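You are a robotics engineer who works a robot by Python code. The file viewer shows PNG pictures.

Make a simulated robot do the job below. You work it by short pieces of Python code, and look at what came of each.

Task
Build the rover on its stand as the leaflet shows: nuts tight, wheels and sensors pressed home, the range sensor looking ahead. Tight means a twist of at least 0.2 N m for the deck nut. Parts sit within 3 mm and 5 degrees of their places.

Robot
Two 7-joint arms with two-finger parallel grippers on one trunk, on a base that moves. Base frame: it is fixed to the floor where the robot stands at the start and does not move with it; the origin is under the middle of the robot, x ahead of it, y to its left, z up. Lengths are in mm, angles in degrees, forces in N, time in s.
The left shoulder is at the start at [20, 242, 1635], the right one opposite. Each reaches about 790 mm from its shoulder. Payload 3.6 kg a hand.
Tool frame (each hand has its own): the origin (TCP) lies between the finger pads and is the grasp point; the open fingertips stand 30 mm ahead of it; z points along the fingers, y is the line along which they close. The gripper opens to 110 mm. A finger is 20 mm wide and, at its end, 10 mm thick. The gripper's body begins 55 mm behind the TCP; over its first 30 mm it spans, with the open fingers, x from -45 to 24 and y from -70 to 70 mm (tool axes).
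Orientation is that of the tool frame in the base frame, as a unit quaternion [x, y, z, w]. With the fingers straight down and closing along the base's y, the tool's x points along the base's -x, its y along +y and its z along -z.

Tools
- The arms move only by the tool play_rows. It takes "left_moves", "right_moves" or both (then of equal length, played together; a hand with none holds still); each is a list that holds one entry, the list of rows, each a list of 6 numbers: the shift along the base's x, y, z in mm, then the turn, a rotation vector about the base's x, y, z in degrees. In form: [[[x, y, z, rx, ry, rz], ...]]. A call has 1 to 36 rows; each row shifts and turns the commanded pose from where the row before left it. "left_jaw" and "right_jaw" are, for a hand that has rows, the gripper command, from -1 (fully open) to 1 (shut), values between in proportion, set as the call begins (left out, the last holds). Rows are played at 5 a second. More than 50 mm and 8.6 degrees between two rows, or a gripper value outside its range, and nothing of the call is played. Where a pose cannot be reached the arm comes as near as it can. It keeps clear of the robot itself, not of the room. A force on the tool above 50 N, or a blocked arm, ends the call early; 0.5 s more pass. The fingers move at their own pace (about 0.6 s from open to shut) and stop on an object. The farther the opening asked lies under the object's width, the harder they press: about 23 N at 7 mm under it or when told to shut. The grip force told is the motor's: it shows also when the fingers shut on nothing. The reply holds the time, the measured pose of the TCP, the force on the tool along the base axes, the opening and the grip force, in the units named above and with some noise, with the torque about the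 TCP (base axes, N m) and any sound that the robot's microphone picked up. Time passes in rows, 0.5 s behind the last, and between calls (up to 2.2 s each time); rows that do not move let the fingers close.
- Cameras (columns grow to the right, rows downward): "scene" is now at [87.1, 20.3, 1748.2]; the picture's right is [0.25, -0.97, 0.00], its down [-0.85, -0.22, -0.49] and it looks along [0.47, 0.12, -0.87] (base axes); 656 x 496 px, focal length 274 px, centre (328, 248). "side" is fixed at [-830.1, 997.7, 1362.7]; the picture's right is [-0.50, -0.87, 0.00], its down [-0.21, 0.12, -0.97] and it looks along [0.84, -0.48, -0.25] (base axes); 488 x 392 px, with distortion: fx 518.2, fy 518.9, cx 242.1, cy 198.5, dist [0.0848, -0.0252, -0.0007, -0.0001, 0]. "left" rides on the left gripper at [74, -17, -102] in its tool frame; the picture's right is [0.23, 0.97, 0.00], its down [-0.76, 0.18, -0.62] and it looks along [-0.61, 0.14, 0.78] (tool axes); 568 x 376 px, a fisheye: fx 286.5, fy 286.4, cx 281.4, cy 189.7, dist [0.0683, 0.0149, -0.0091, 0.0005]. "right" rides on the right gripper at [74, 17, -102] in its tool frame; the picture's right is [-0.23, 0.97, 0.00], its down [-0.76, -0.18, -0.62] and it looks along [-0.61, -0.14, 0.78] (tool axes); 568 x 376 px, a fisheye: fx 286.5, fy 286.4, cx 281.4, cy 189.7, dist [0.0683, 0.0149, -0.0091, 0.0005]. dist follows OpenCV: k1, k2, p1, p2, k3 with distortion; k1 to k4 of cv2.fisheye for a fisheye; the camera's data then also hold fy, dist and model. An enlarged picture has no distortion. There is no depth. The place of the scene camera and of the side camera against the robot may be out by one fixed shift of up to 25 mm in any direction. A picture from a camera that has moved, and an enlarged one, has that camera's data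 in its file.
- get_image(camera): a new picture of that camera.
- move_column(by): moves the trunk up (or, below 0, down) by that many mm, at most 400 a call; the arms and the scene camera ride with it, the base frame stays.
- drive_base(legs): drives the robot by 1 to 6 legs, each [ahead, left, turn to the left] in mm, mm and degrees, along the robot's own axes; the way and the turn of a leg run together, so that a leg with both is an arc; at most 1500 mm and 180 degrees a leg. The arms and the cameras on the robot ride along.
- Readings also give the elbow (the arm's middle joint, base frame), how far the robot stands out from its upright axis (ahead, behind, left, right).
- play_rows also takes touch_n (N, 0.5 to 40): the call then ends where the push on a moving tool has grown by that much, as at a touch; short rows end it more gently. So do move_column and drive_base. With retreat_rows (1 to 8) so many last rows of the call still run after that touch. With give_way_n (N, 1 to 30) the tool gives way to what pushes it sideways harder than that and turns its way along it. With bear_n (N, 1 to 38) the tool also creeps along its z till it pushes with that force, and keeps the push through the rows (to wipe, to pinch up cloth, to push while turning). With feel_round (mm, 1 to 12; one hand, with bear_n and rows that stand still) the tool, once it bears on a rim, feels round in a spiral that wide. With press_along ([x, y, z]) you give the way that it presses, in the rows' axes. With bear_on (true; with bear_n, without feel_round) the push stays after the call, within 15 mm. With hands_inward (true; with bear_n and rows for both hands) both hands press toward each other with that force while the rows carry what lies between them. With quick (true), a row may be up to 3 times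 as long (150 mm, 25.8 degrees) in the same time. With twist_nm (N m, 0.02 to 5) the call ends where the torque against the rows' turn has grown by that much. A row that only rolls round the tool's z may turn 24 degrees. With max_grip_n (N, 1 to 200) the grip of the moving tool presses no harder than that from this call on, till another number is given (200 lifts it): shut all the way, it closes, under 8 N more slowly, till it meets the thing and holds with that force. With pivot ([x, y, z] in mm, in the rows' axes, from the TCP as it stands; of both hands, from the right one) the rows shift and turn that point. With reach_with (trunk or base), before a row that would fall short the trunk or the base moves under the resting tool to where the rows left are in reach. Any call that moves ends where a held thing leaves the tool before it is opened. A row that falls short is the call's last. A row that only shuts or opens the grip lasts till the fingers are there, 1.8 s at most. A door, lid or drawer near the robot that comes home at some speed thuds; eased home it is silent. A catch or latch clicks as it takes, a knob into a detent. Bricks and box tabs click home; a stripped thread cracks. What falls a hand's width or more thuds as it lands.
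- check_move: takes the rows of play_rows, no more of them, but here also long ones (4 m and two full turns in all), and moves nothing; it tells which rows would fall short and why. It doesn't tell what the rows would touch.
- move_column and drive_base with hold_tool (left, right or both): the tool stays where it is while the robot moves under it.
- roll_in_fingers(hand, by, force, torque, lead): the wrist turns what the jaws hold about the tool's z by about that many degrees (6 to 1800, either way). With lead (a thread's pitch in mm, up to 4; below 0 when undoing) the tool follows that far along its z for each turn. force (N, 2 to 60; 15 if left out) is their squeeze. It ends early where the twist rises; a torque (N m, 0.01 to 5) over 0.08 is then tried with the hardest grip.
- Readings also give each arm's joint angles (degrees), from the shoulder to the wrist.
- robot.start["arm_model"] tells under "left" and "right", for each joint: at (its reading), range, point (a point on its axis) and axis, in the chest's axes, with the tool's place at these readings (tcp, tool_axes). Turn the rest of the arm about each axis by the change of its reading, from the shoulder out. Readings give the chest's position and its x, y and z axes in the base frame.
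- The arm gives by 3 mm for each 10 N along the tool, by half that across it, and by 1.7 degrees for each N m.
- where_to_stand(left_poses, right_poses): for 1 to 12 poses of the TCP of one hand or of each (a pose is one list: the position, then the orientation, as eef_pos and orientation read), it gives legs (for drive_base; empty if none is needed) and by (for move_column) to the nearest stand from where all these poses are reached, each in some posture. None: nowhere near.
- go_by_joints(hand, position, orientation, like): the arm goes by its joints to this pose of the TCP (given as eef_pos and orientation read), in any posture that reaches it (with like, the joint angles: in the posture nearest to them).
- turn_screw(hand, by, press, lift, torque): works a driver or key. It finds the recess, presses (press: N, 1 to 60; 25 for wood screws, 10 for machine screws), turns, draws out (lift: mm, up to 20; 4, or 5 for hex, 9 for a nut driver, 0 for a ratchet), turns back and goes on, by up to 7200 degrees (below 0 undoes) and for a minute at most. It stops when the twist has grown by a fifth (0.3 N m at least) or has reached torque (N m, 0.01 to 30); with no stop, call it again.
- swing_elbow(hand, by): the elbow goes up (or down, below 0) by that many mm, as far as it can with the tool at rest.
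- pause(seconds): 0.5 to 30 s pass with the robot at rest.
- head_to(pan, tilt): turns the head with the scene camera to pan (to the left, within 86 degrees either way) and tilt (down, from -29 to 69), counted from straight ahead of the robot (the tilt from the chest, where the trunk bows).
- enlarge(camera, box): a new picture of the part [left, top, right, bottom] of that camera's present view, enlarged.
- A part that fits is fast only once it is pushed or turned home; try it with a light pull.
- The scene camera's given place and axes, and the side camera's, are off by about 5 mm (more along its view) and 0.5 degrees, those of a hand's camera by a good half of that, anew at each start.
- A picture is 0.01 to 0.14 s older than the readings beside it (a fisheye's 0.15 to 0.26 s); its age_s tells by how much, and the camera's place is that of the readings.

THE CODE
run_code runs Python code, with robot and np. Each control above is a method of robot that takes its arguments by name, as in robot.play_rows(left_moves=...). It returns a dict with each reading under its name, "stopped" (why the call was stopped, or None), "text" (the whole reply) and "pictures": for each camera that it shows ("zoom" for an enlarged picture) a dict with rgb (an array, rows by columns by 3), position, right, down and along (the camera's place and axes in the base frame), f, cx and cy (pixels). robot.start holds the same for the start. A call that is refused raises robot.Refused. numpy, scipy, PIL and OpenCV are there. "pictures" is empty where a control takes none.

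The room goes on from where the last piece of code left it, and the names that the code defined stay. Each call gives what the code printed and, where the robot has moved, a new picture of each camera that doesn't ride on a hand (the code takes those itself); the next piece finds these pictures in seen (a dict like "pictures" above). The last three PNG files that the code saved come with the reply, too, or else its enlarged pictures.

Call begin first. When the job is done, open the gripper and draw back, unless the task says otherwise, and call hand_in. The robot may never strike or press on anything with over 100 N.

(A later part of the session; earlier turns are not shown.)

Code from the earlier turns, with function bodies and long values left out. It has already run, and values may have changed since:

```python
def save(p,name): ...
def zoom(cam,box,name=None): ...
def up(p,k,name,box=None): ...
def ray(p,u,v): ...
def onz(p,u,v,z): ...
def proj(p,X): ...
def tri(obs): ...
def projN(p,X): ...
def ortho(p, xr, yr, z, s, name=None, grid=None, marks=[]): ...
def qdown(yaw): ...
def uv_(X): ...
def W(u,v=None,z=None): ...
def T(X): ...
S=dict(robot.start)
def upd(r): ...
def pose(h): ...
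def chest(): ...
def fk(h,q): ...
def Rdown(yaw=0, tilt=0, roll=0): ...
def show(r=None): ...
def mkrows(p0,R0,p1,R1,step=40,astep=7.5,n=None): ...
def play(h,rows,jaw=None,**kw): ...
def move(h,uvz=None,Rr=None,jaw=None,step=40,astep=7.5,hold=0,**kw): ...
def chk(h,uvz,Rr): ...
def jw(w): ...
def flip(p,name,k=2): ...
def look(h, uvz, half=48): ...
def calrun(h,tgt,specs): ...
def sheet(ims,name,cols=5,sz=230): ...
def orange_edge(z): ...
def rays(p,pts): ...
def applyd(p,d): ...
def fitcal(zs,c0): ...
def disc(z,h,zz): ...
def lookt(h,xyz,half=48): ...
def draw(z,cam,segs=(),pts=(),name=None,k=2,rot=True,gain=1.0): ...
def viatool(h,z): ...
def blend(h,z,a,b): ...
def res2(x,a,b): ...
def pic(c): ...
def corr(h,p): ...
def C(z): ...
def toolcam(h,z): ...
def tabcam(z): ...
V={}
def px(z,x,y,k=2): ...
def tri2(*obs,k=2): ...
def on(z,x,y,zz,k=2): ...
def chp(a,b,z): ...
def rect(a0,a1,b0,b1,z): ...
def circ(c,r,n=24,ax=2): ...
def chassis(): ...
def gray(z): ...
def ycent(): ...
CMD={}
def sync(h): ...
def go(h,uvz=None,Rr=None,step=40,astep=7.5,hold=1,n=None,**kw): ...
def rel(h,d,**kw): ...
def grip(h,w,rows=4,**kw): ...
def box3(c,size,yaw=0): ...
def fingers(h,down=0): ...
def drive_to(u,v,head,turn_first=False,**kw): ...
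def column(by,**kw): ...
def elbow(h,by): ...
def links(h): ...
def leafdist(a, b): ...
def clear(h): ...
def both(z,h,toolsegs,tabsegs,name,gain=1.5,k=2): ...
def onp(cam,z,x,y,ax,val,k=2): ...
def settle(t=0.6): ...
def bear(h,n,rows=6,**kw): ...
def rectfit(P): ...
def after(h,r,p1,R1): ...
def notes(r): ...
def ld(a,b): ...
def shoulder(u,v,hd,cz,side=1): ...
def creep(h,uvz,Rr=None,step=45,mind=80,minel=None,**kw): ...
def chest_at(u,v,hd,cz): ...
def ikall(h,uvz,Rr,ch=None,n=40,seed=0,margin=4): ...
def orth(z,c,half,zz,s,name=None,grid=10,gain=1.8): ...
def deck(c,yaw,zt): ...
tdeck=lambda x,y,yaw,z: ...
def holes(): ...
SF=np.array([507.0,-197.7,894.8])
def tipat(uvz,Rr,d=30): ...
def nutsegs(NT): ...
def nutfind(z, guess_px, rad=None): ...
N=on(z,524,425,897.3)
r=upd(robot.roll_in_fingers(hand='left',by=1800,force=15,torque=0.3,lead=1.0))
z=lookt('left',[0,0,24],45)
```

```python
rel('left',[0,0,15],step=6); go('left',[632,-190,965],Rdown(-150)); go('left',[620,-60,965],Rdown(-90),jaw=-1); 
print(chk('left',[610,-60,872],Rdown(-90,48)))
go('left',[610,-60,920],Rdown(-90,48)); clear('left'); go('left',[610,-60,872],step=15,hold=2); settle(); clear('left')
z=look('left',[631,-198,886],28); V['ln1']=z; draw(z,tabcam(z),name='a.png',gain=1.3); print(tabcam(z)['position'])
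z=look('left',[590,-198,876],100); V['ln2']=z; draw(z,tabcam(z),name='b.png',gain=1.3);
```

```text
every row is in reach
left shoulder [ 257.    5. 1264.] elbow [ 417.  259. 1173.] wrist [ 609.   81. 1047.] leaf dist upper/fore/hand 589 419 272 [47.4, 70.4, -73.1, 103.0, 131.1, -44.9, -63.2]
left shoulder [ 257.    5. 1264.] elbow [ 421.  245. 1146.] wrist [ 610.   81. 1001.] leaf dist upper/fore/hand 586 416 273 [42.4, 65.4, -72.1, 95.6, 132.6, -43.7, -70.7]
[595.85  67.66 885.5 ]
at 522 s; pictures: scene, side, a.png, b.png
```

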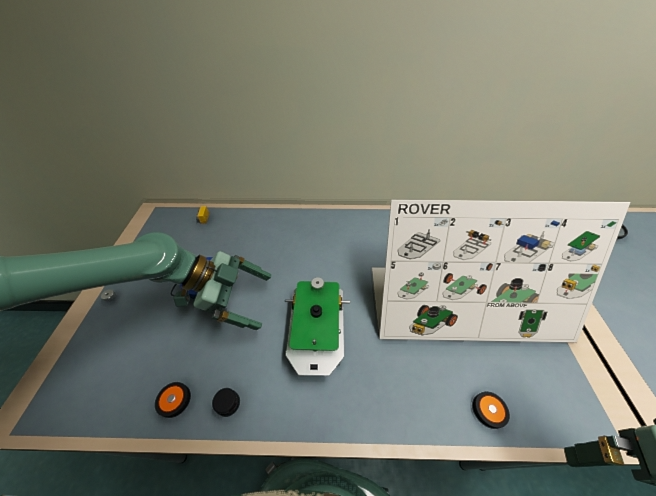

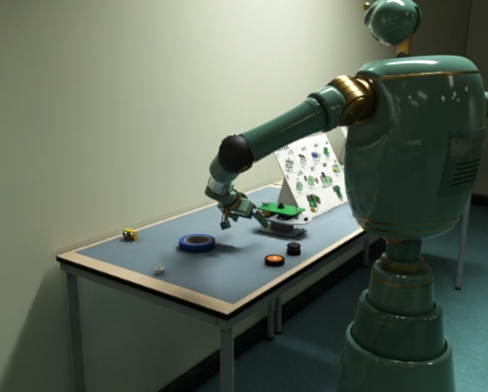

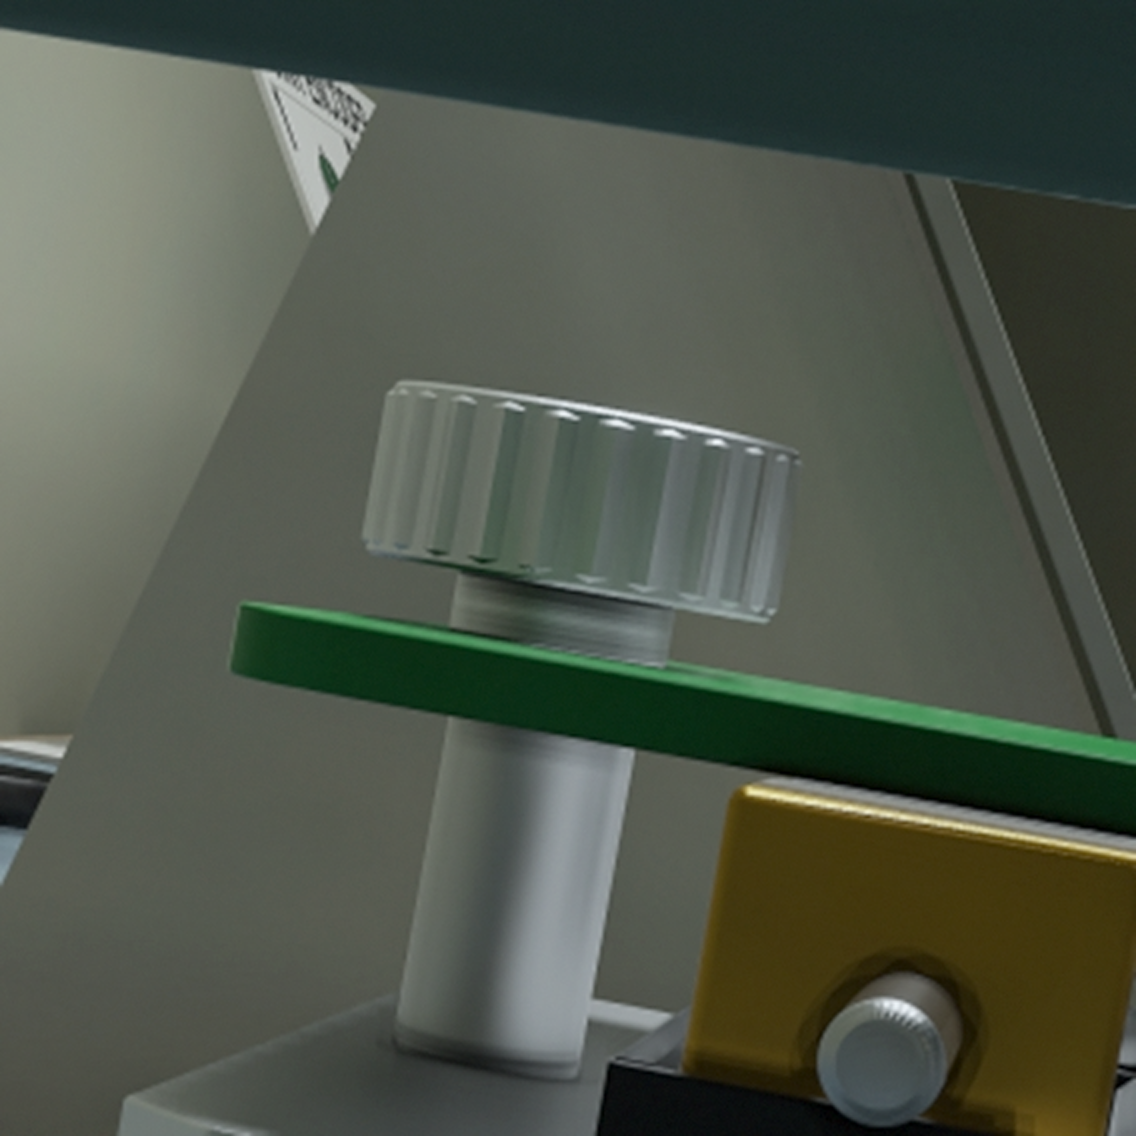

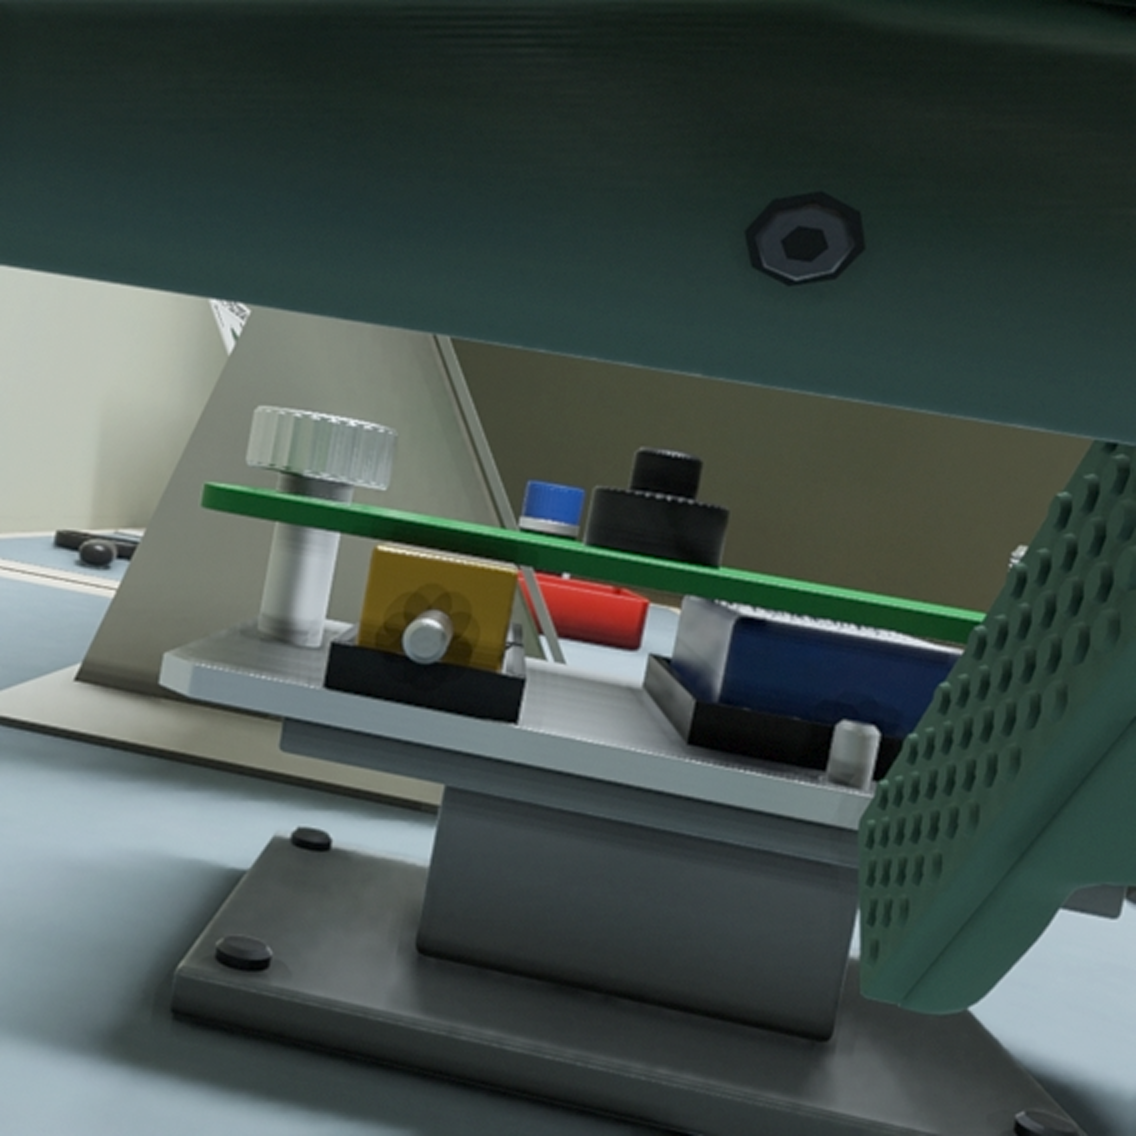

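```python
go('left',[610,-50,940],step=20); go('left',[620,120,960],Rdown(-40)); na=np.array([641.0,310.0])
go('left',[*na,900],Rdown(0),jaw=jw(42)); go('left',[*na,868],step=15,hold=2); settle(); clear('left')
z=look('left',[*na,812],50); V['na']=z; draw(z,tabcam(z),[circ([*na,814.5],13),circ([*na,814.5],4)]+fingers('left',26),name='a.png',gain=1.4);
```

```text
left shoulder [ 257.    5. 1265.] elbow [ 396.  280. 1211.] wrist [ 640.  311. 1059.] leaf dist upper/fore/hand 590 644 643 [54.1, 78.9, -82.0, 67.1, 114.4, -67.6, 18.3]
at 531 s; pictures: scene, side, a.png
```

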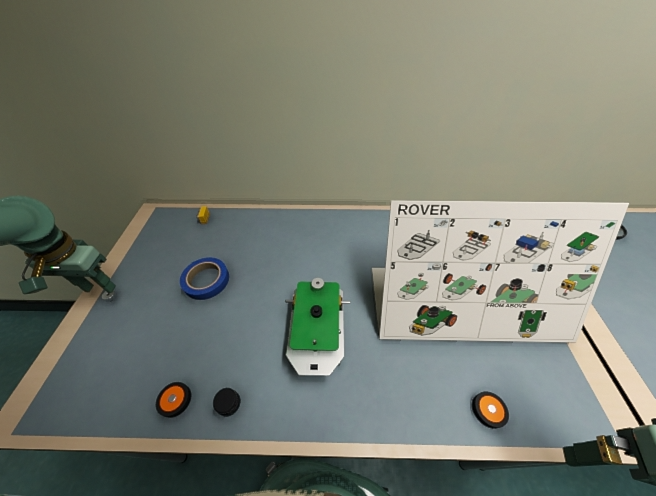

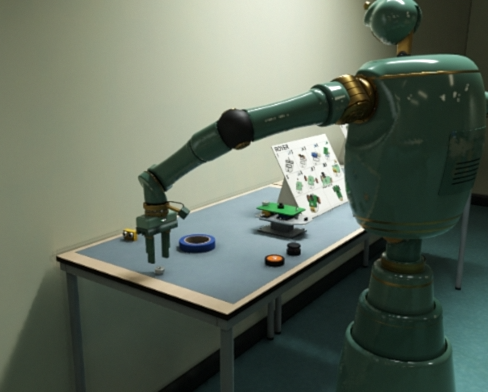

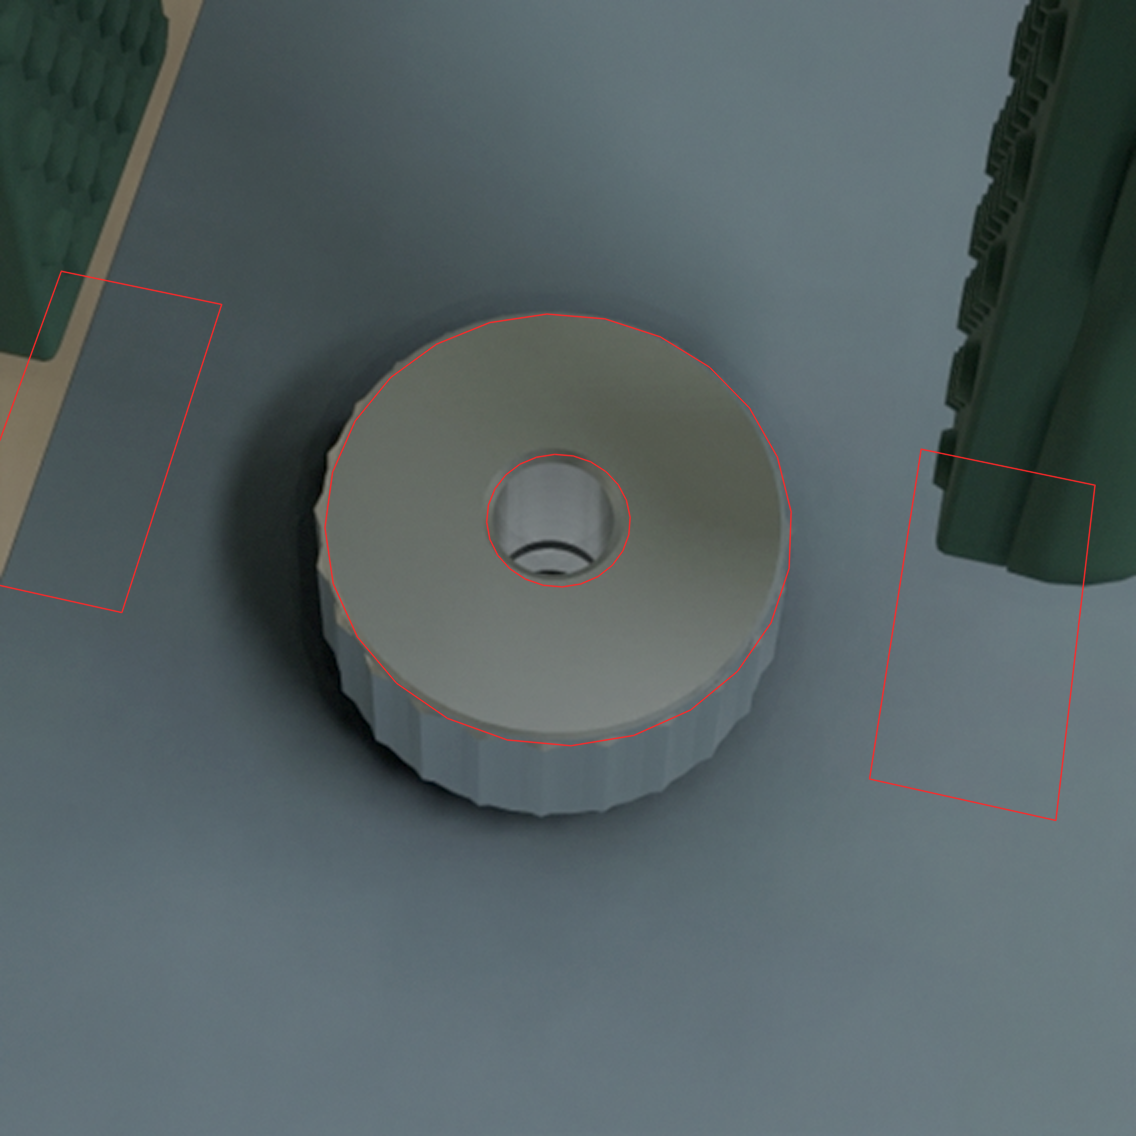

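```python
go('left',[na[0]+.2,na[1],833.2],step=8,hold=2,touch_n=4); settle(); print(T(pose('left')[0]),S['left_contact_force'])
grip('left',None,rows=7,max_grip_n=20); print(T(pose('left')[0])); ZG=(T(pose('left')[0])[2]+833.2)/2
rel('left',[0,0,40],step=12); go('left',[600,150,965]); go('left',[507.5,-198.2,975],Rdown(0),hold=3); settle(); go('left',[507.5,-198.2,966],hold=3); settle(); clear('left')
z=look('left',SF+[0,0,20],50); V['ns']=z; both(z,'left',nutsegs([0,.5,ZG-814.7]),[circ(SF,2)],'a.png',gain=1.3); print(z['t'],T(CMD['left'][0]),S['left_grip_width'])
```

```text
[641.37 311.57 833.9 ] [0.8, 0.5, -0.8]
left width 24.5 grip 17.8 F [ 0.1  -0.26 -0.3 ]
[641.24 311.51 833.9 ]
left shoulder [ 257.    4. 1265.] elbow [ 543.   88. 1169.] wrist [ 507. -199. 1158.] leaf dist upper/fore/hand 460 252 179 [74.4, 34.0, -89.7, 122.8, 104.7, -109.0, 137.7]
[ 506.47 -198.69  966.48] [ 507.2  -198.41  966.06] 24.5
at 545 s; pictures: scene, side, a.png
```

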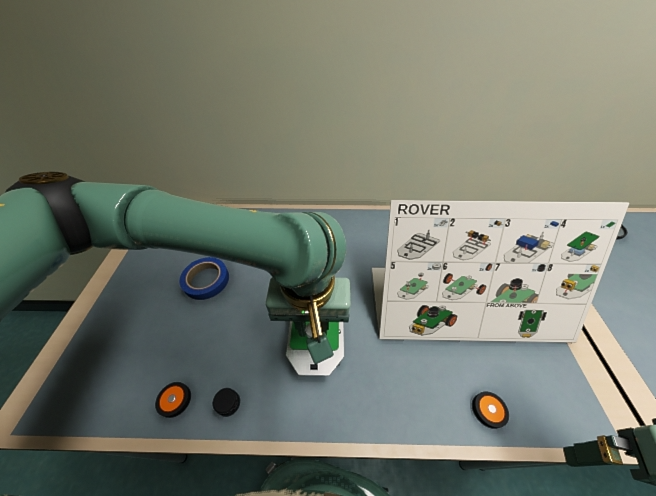

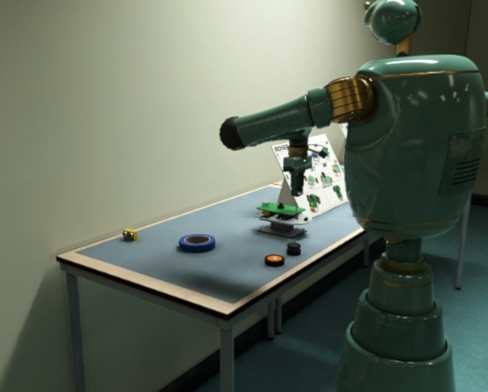

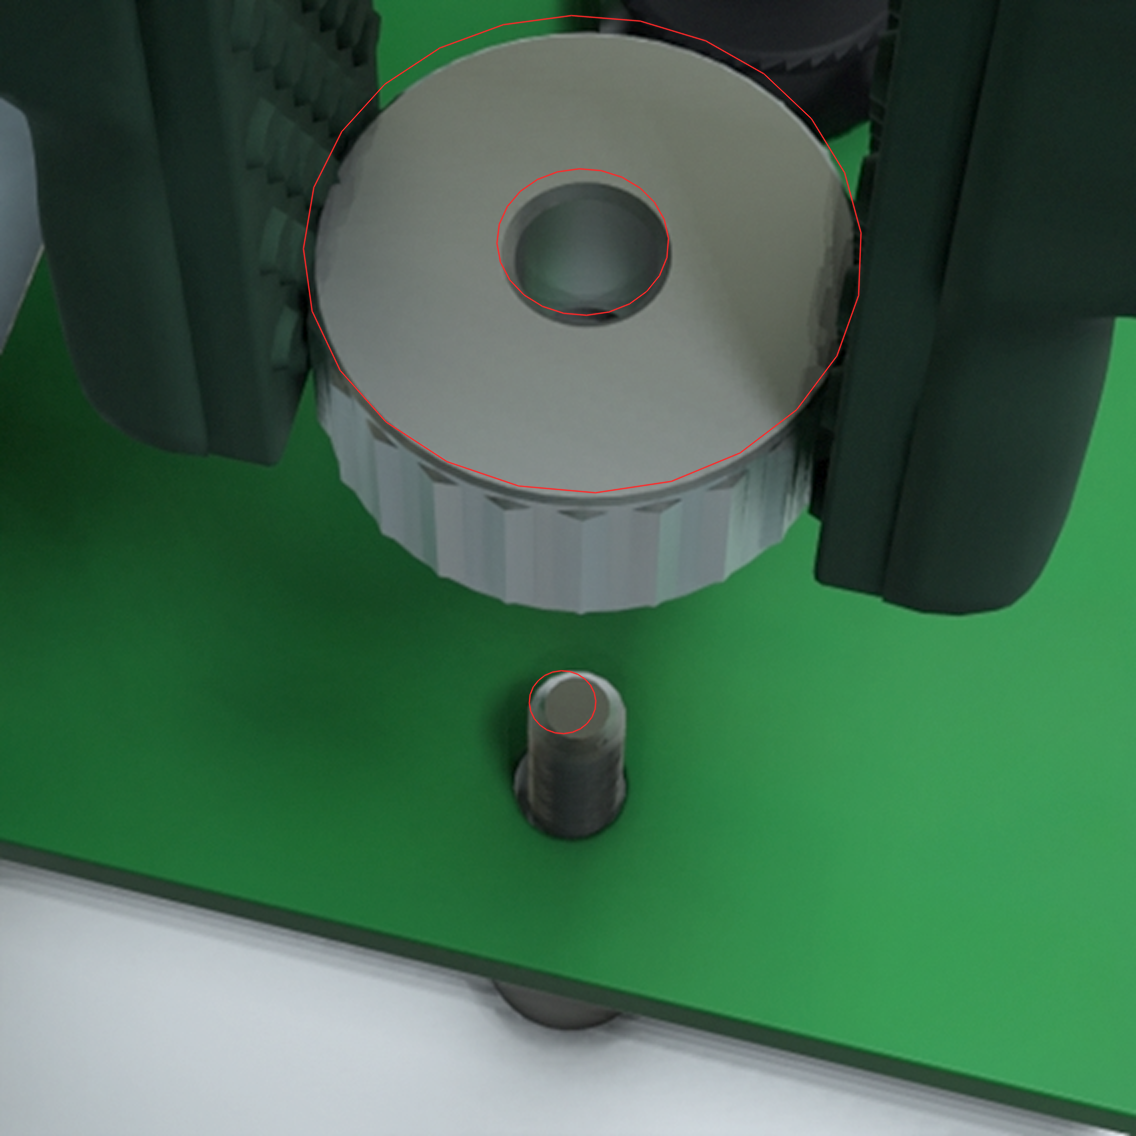

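```python
NT=onp(toolcam('left',z),z,585,254,2,19.3); St=on(z,577,705,894.8); print(NT,St)
P=((St+St+SF)/3-T(Rdown(0).apply([NT[0],NT[1],0])))[:2]; print(P)
go('left',[*P,933],step=10,hold=2); settle(); print(T(pose('left')[0]))
r=go('left',[*P,915],n=18,touch_n=3); settle(); print(T(pose('left')[0]),T(S['left_contact_force']))
if T(pose('left')[0])[2]>923: bear('left',7,6,feel_round=2.5)
z=look('left',SF+[0,0,0],45); both(z,'left',nutsegs(NT),[circ(SF,2)],'a.png',gain=1.3); print(z['t'],S['left_joint angles'])
```

```text
[ 0.43  0.27 19.3 ] [ 506.98 -198.62  894.8 ]
[ 507.42 -198.59]
[ 508.2  -199.23  932.9 ]
STOPPED: stopped in row 6 (left hand): the force on the tool changed by as much as was asked; the commanded pose now lies on the row's line, as far along as the tool got
[ 507.22 -199.23  928.6 ] [0.43 0.47 0.5 ]
STOPPED: stopped in row 6 (left hand): it sank and bears again, or is held from two sides; the commanded pose is now the measured one
  > the left tool went since the first touch: [-0.1, 0.3, -7.9]
bear [ 507.92 -199.87  921.2 ] F [-0.57  0.69  1.6 ] M [-0.08 -0.04  0.02] w 24.5
[ 508.25 -199.67  921.24] [68.4, 33.0, -91.4, 118.2, 96.3, -105.6, 133.4]
at 551 s; pictures: scene, side, a.png
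```

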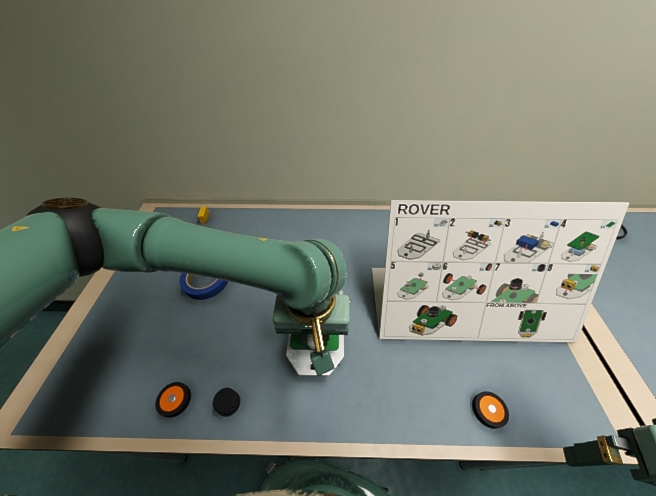

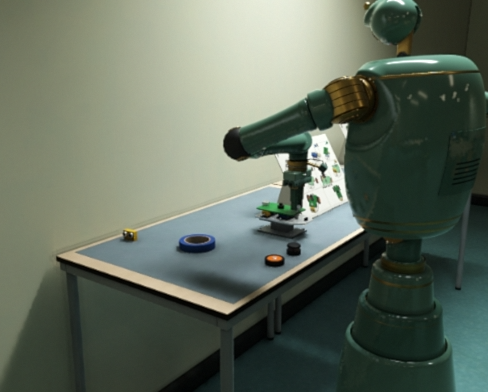

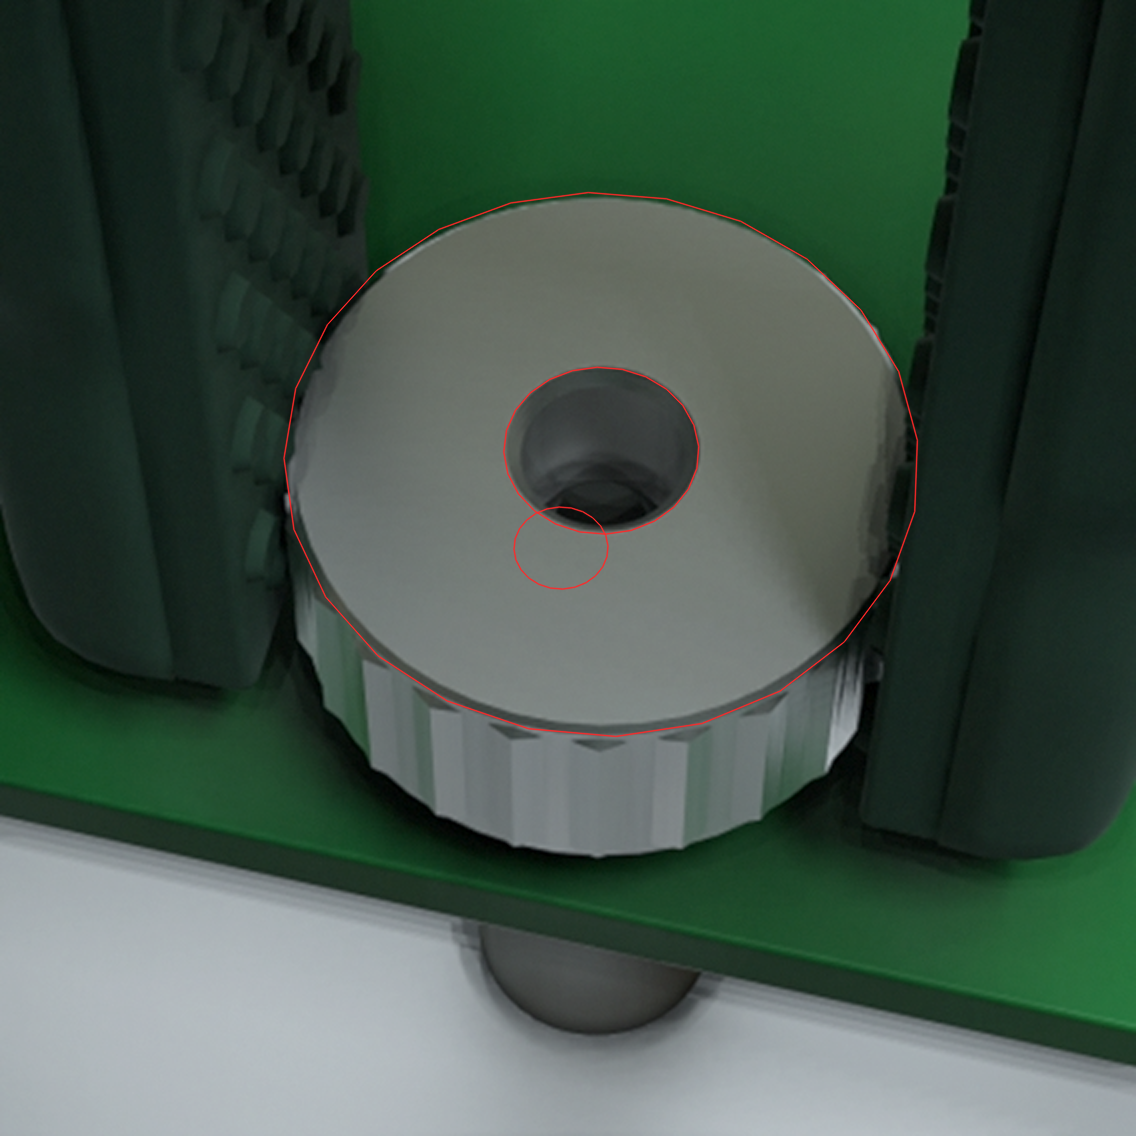

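```python
r=play('left',[[0]*6]*3+[[0,0,0,0,0,-8]]*30+[[0]*6]*2,bear_n=4,give_way_n=3,twist_nm=0.25); notes(r); sync('left'); print(T(pose('left')[0]),S['left_wrist_torque'],S['left_joint angles'])
ZN=T(pose('left')[0])[2]-19.3
grip('left',38,max_grip_n=200); play('left',[[0,0,0,0,0,15]]*12+[[0]*6]*2); settle(); sync('left')
go('left',[507.8,-198.8,ZN+19],Rdown(-60),hold=3); settle()
z=lookt('left',[0,0,24],45); both(z,'left',nutsegs([0,.3,z['tool'][0][2]-ZN]),[],'a.png',gain=1.3); print(z['t'],ZN,S['left_joint angles'])
```

```text
[ 506.97 -197.58  919.4 ] [0.02, 0.03, -0.02] [64.0, 33.4, -86.6, 118.4, 96.2, -109.2, -106.8]
left width 37.2 grip 0.0 F [-0.52 -0.43 -0.1 ]
[ 507.43 -198.9   920.12] 900.1000000000003 [69.7, 33.0, -93.2, 118.3, 95.3, -103.2, 72.9]
at 565 s; pictures: scene, side, a.png
```

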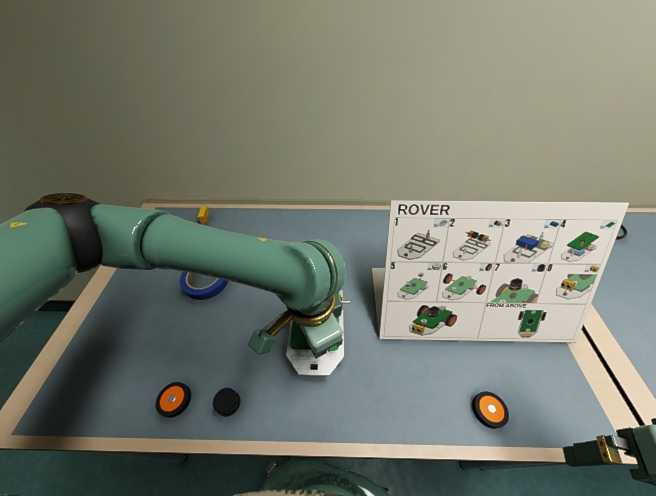

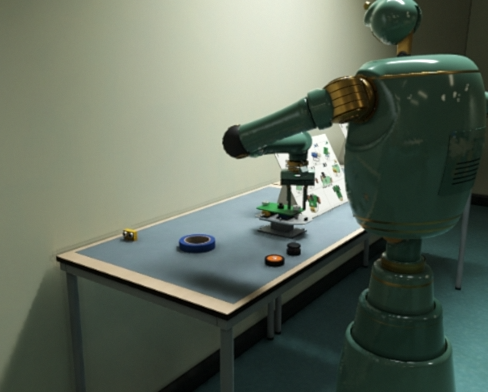

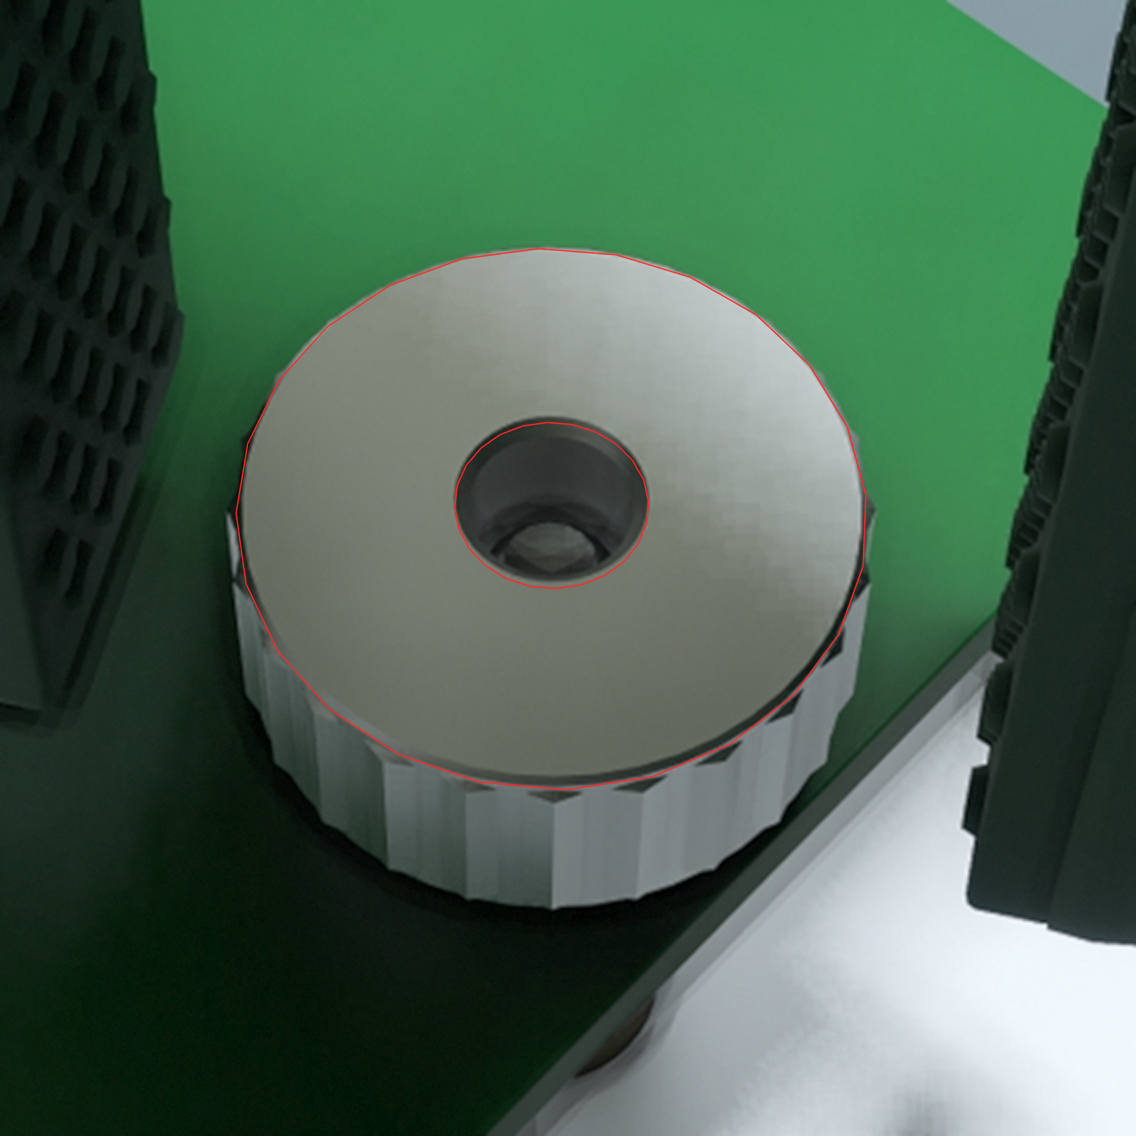

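```python
r=upd(robot.roll_in_fingers(hand='left',by=1800,force=15,torque=0.3,lead=1.0)); notes(r); sync('left'); settle(); show(); print(S['left_joint angles'])
z=lookt('left',[0,0,24],45); both(z,'left',nutsegs([0,.3,z['tool'][0][2]-896.8]),[],'a.png',gain=1.3); zoom('side',[250,190,320,245],'c.png');
```

```text
> fingers rolled: 1200.0
  > strokes: 9
  > stopped: it turns too hard, or the strokes slip, at about 0.23 N m
left uvz [ 507.55 -196.75  912.4 ] z [ 0.01 -0.   -1.  ] y [-0.33 -0.94 -0.  ] F [ 0.01 -0.22  1.  ] w 39.1 g 0.1 elb [ 549.   78. 1181.]
right uvz [ 332.   -612.93  947.  ] z [-0.  0. -1.] y [0.24 0.97 0.  ] F [0.84 0.17 0.4 ] w 109.9 g 0.0 elb [  96. -770. 1206.]
base [ 150.7  -219.14] -13.7 chest z 1267.3 t 639.7
[79.1, 31.7, -105.0, 118.1, 93.0, -91.5, -67.2]
at 640 s; pictures: scene, side, a.png, c.png
```

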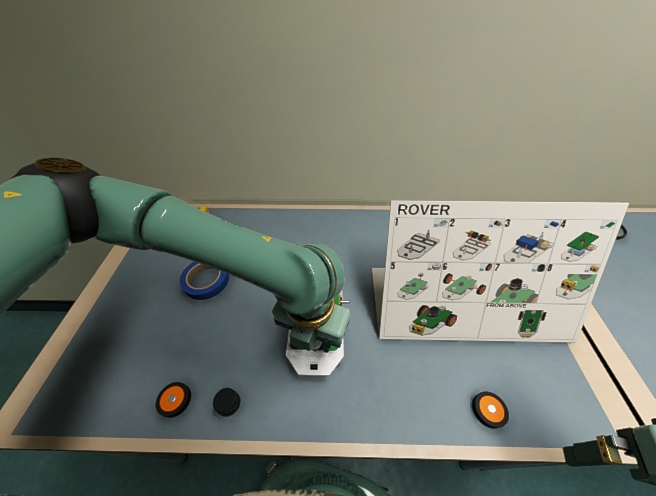

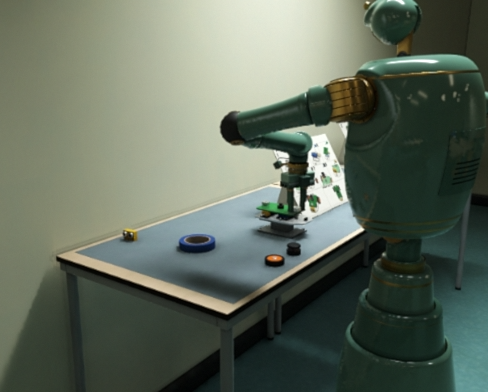

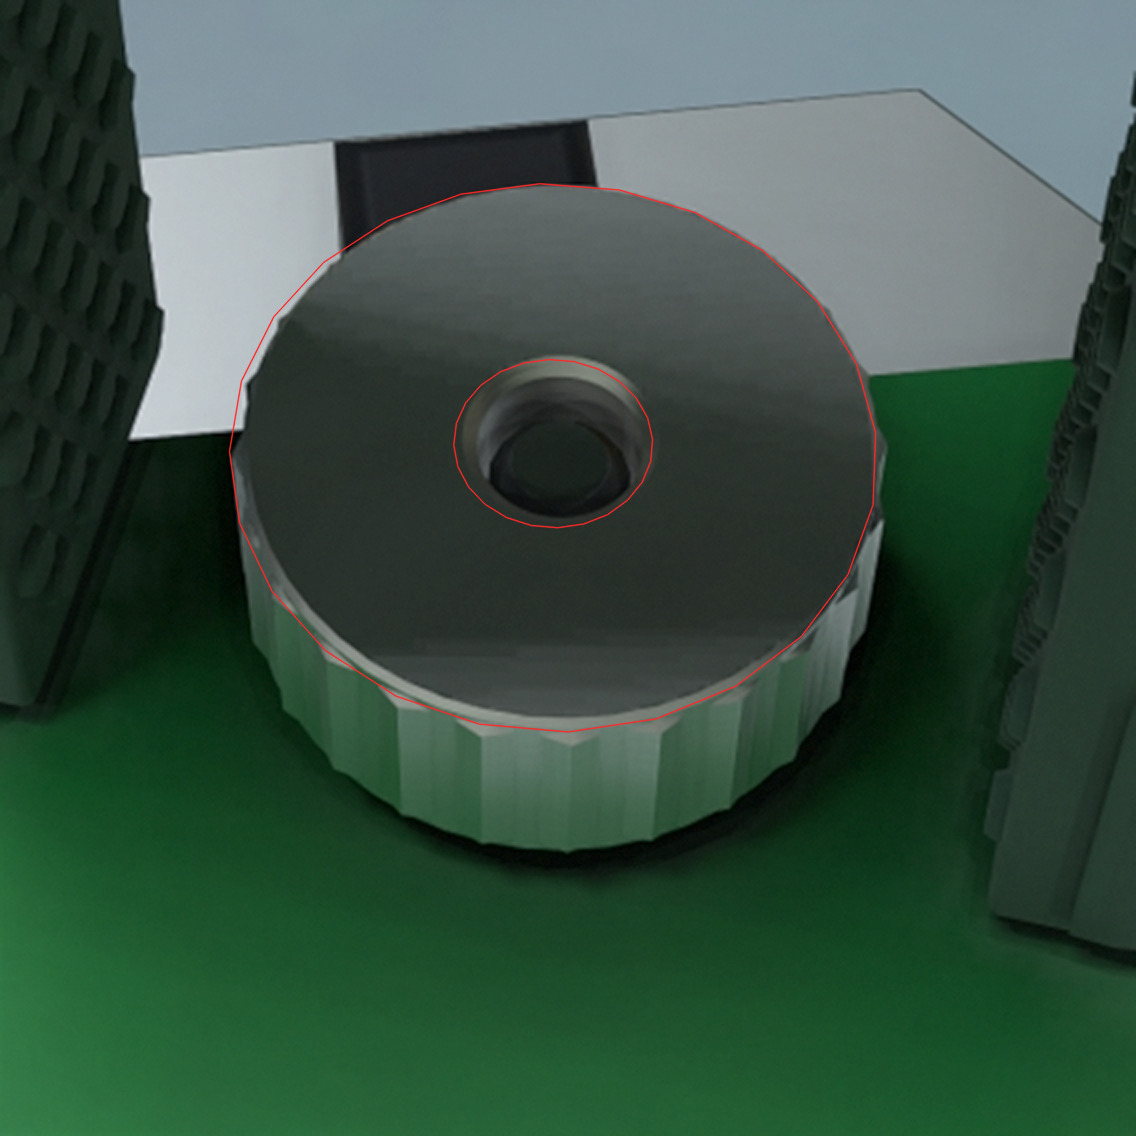

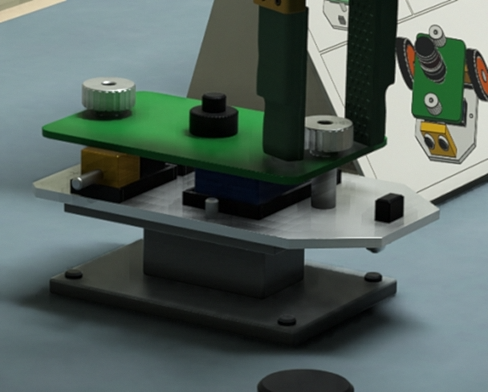

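```python
def tz(n=5):
    a=[];f=[]
    for i in range(n): settle(.5); a.append(S['left_wrist_torque']); f.append(S['left_contact_force'])
    return np.mean(a,0),T(np.mean(f,0))
Nf=on(z,558,437,896.8); print(Nf)
go('left',[Nf[0],Nf[1],915.3],Rdown(-150),hold=3); settle(); print(T(pose('left')[0]))
t0,_=tz(); print('zero',t0)
grip('left',None,rows=7,max_grip_n=200); print(tz(3))
ims=[]; ims.append(np.rot90(lookt('left',[0,0,24],45)['rgb'],2))
for i in range(8):
    r=play('left',[[0,0,0,0,0,-2]]*3+[[0]*6]); m,f=tz(3); print((i+1)*6,'Mz',round(m[2]-t0[2],3),'F',f,'w',S['left_grip_width'],S['left_grasp_force'],T(pose('left')[0])); notes(r)
    if i%2: ims.append(np.rot90(lookt('left',[0,0,24],45)['rgb'],2))
    if m[2]-t0[2]>0.31: break
ims.append(np.rot90(lookt('left',[0,0,24],45)['rgb'],2)); sheet(ims,'a.png',3,380); sync('left')
```

```text
[ 507.5  -196.99  896.8 ]
[ 508.79 -197.41  917.4 ]
zero [-0.    0.01 -0.01]
left width 24.9 grip 22.8 F [ 1.45 -3.38  0.6 ]
(array([0.  , 0.  , 0.02]), array([ 1.57, -2.63,  0.47]))
6 Mz 0.087 F [1.67 0.46 0.23] w 25.0 22.8 [ 508.85 -197.77  917.4 ]
12 Mz 0.091 F [-0.44  0.56  0.97] w 25.2 22.9 [ 507.88 -197.99  916.2 ]
18 Mz 0.007 F [1.34 0.97 1.67] w 24.5 23.1 [ 507.97 -198.03  916.2 ]
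24 Mz 0.081 F [ 2.53  0.52 -0.27] w 24.3 23.0 [ 507.34 -197.97  916.2 ]
30 Mz 0.084 F [-1.67  1.07 -0.27] w 24.3 23.2 [ 507.43 -198.01  916.2 ]
36 Mz 0.107 F [-1.72  0.98  0.33] w 24.3 22.8 [ 507.52 -198.05  916.2 ]
42 Mz 0.067 F [-1.71 -0.41  0.13] w 24.3 23.2 [ 507.56 -197.96  916.2 ]
48 Mz 0.114 F [-1.19  0.6  -0.13] w 24.3 23.1 [ 507.61 -198.09  916.2 ]
at 669 s; pictures: scene, side, a.png
```

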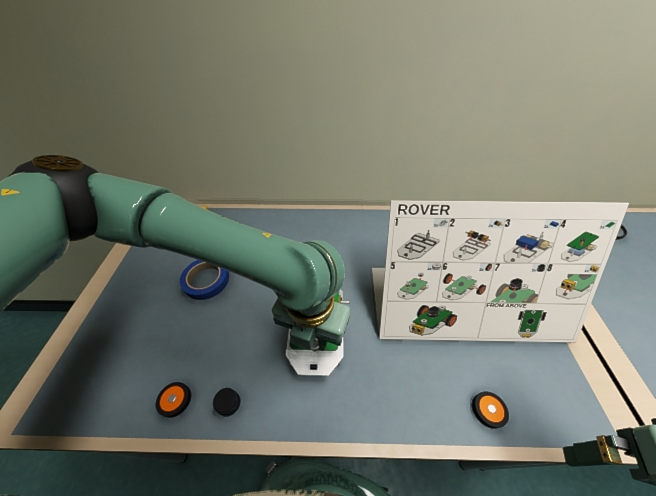

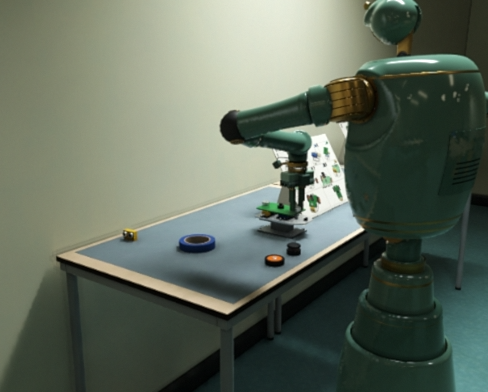

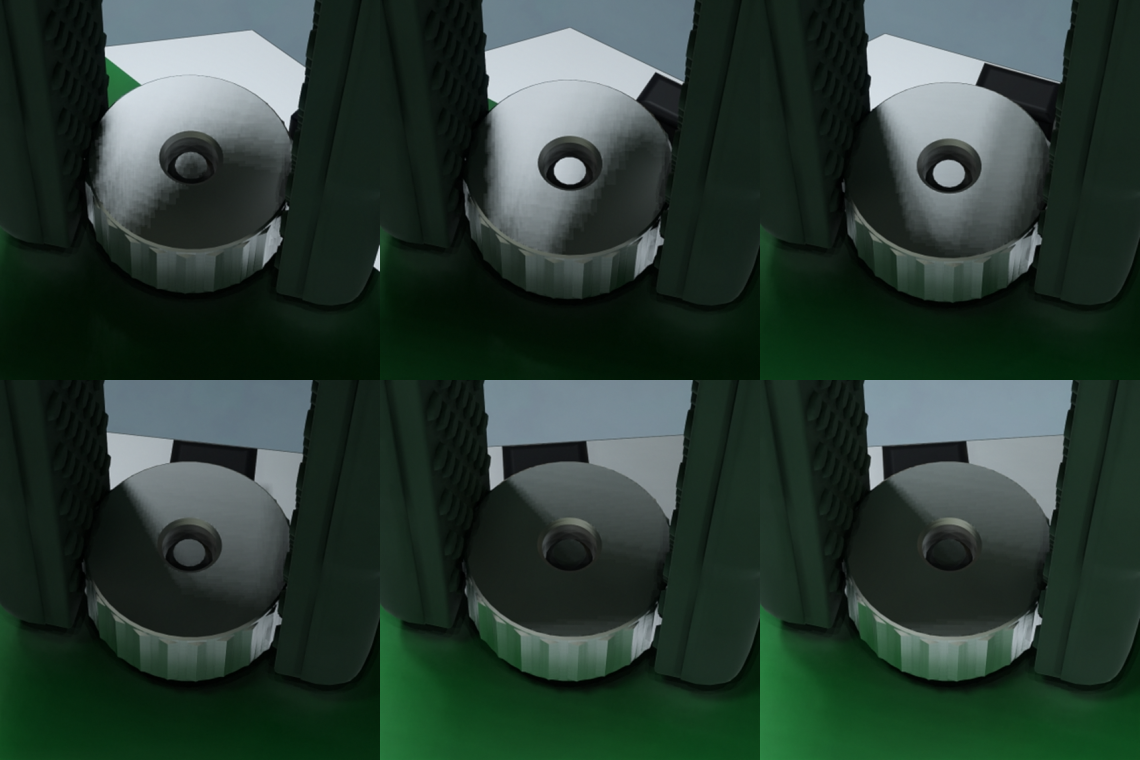

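```python
print(S['left_joint angles'])
r=play('left',[[0,0,0,0,0,-2.5]]*34,twist_nm=0.2); notes(r); print(S['left_joint angles'],r['left_wrist_torque'],S['left_grip_width']); print(tz(3)); sync('left')
flip(lookt('left',[0,0,24],45),'a.png',1)
```

```text
[79.7, 31.8, -104.9, 117.9, 94.9, -91.5, -66.6]
STOPPED: stopped in row 3 (left hand): the torque grew by the amount asked; the commanded pose is now the measured one
[79.7, 31.8, -104.8, 117.8, 94.9, -91.4, -68.4] [0.04, 0.01, -0.11] 24.6
(array([-0.05,  0.01,  0.01]), array([ 0.26, -0.48,  0.63]))
at 671 s; pictures: scene, side, a.png
```

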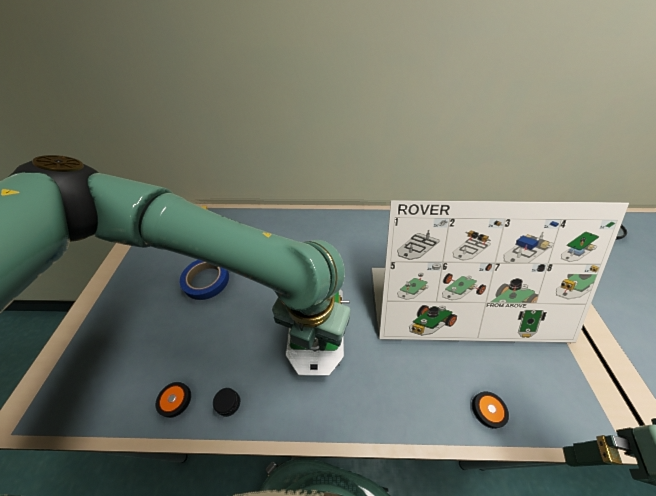

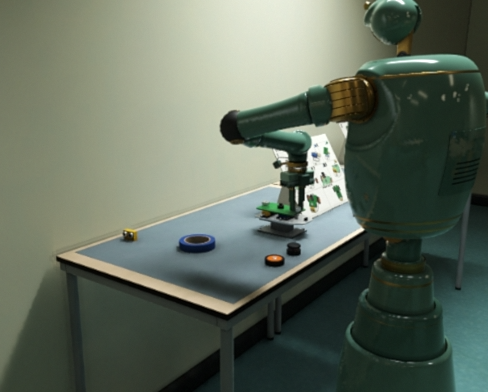

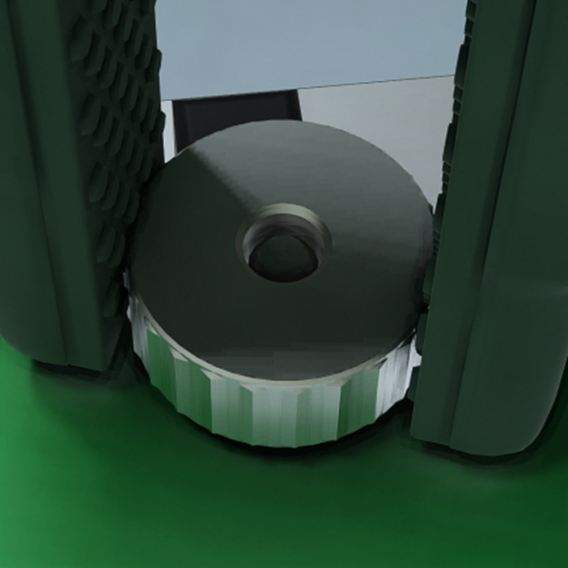

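```python
ims=[np.rot90(lookt('left',[0,0,24],45)['rgb'],2)]
for lim in(0.33,0.33):
    m0,_=tz(2); j0=S['left_joint angles'][6]
    r=play('left',[[0,0,0,0,0,-1]]*28,twist_nm=lim); notes(r); print('start Mz',m0[2],'turned',j0-S['left_joint angles'][6],r['left_wrist_torque'],S['left_grip_width'])
    ims.append(np.rot90(lookt('left',[0,0,24],45)['rgb'],2))
    if r['stopped']: break
sync('left'); sheet([im[300:500,184:384] for im in ims],'a.png',3,380)
```

```text
STOPPED: stopped in row 24 (left hand): the torque grew by the amount asked; the commanded pose is now the measured one
start Mz 0.025 turned 21.799999999999997 [0.04, -0.04, -0.08] 24.4
at 680 s; pictures: scene, side, a.png
```

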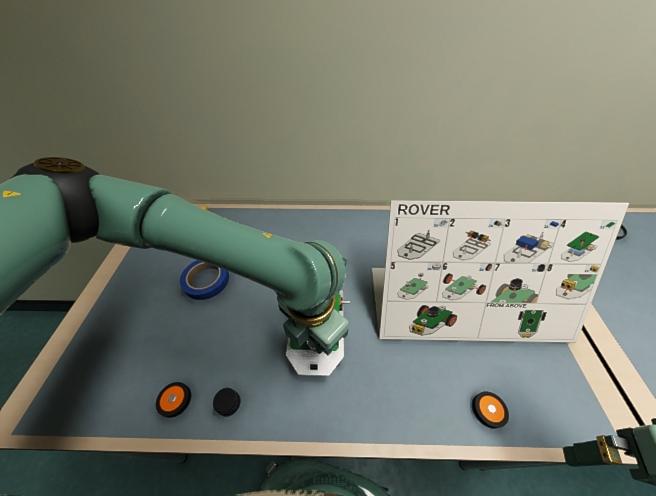

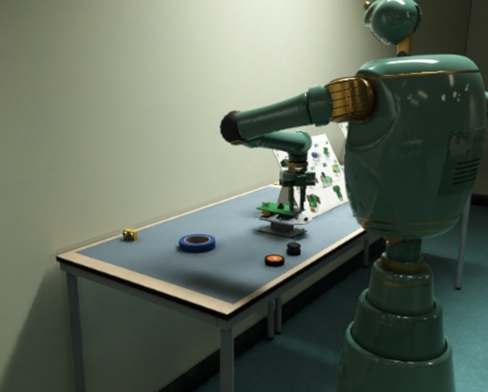

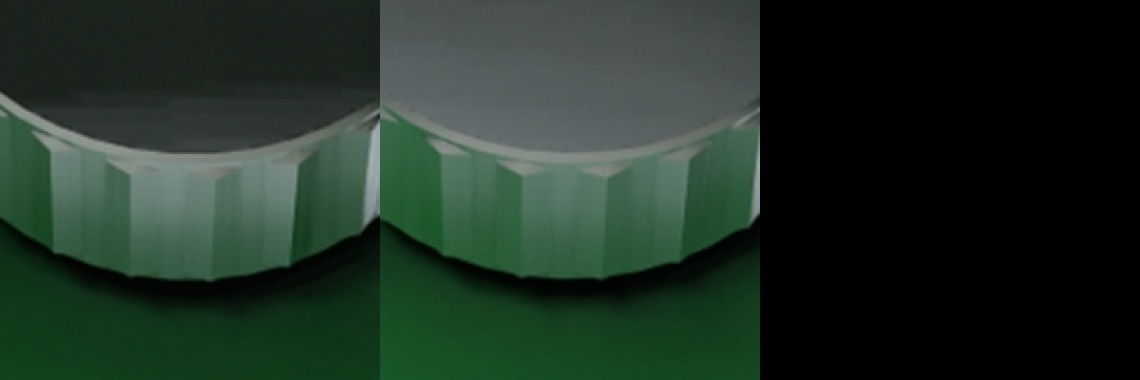

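```python
grip('left',40); rel('left',[0,0,15],step=6); go('left',[515,-197,960],Rdown(-120)); go('left',[631.5,-198,960],Rdown(-30)); go('left',[631.5,-198,935],hold=3); settle()
z=look('left',[631.5,-198,896.8],45); V['rn']=z; draw(z,tabcam(z),[circ([631.5,-198,896.8],4),circ([631.5,-198,896.8],12.85)],name='a.png',gain=1.3); print(S['left_joint angles'])
```

```text
left width 40.4 grip 0.1 F [ 1.06 -0.58 -0.4 ]
[91.6, 28.9, -111.5, 94.7, 107.5, -79.7, 73.9]
at 692 s; pictures: scene, side, a.png
```

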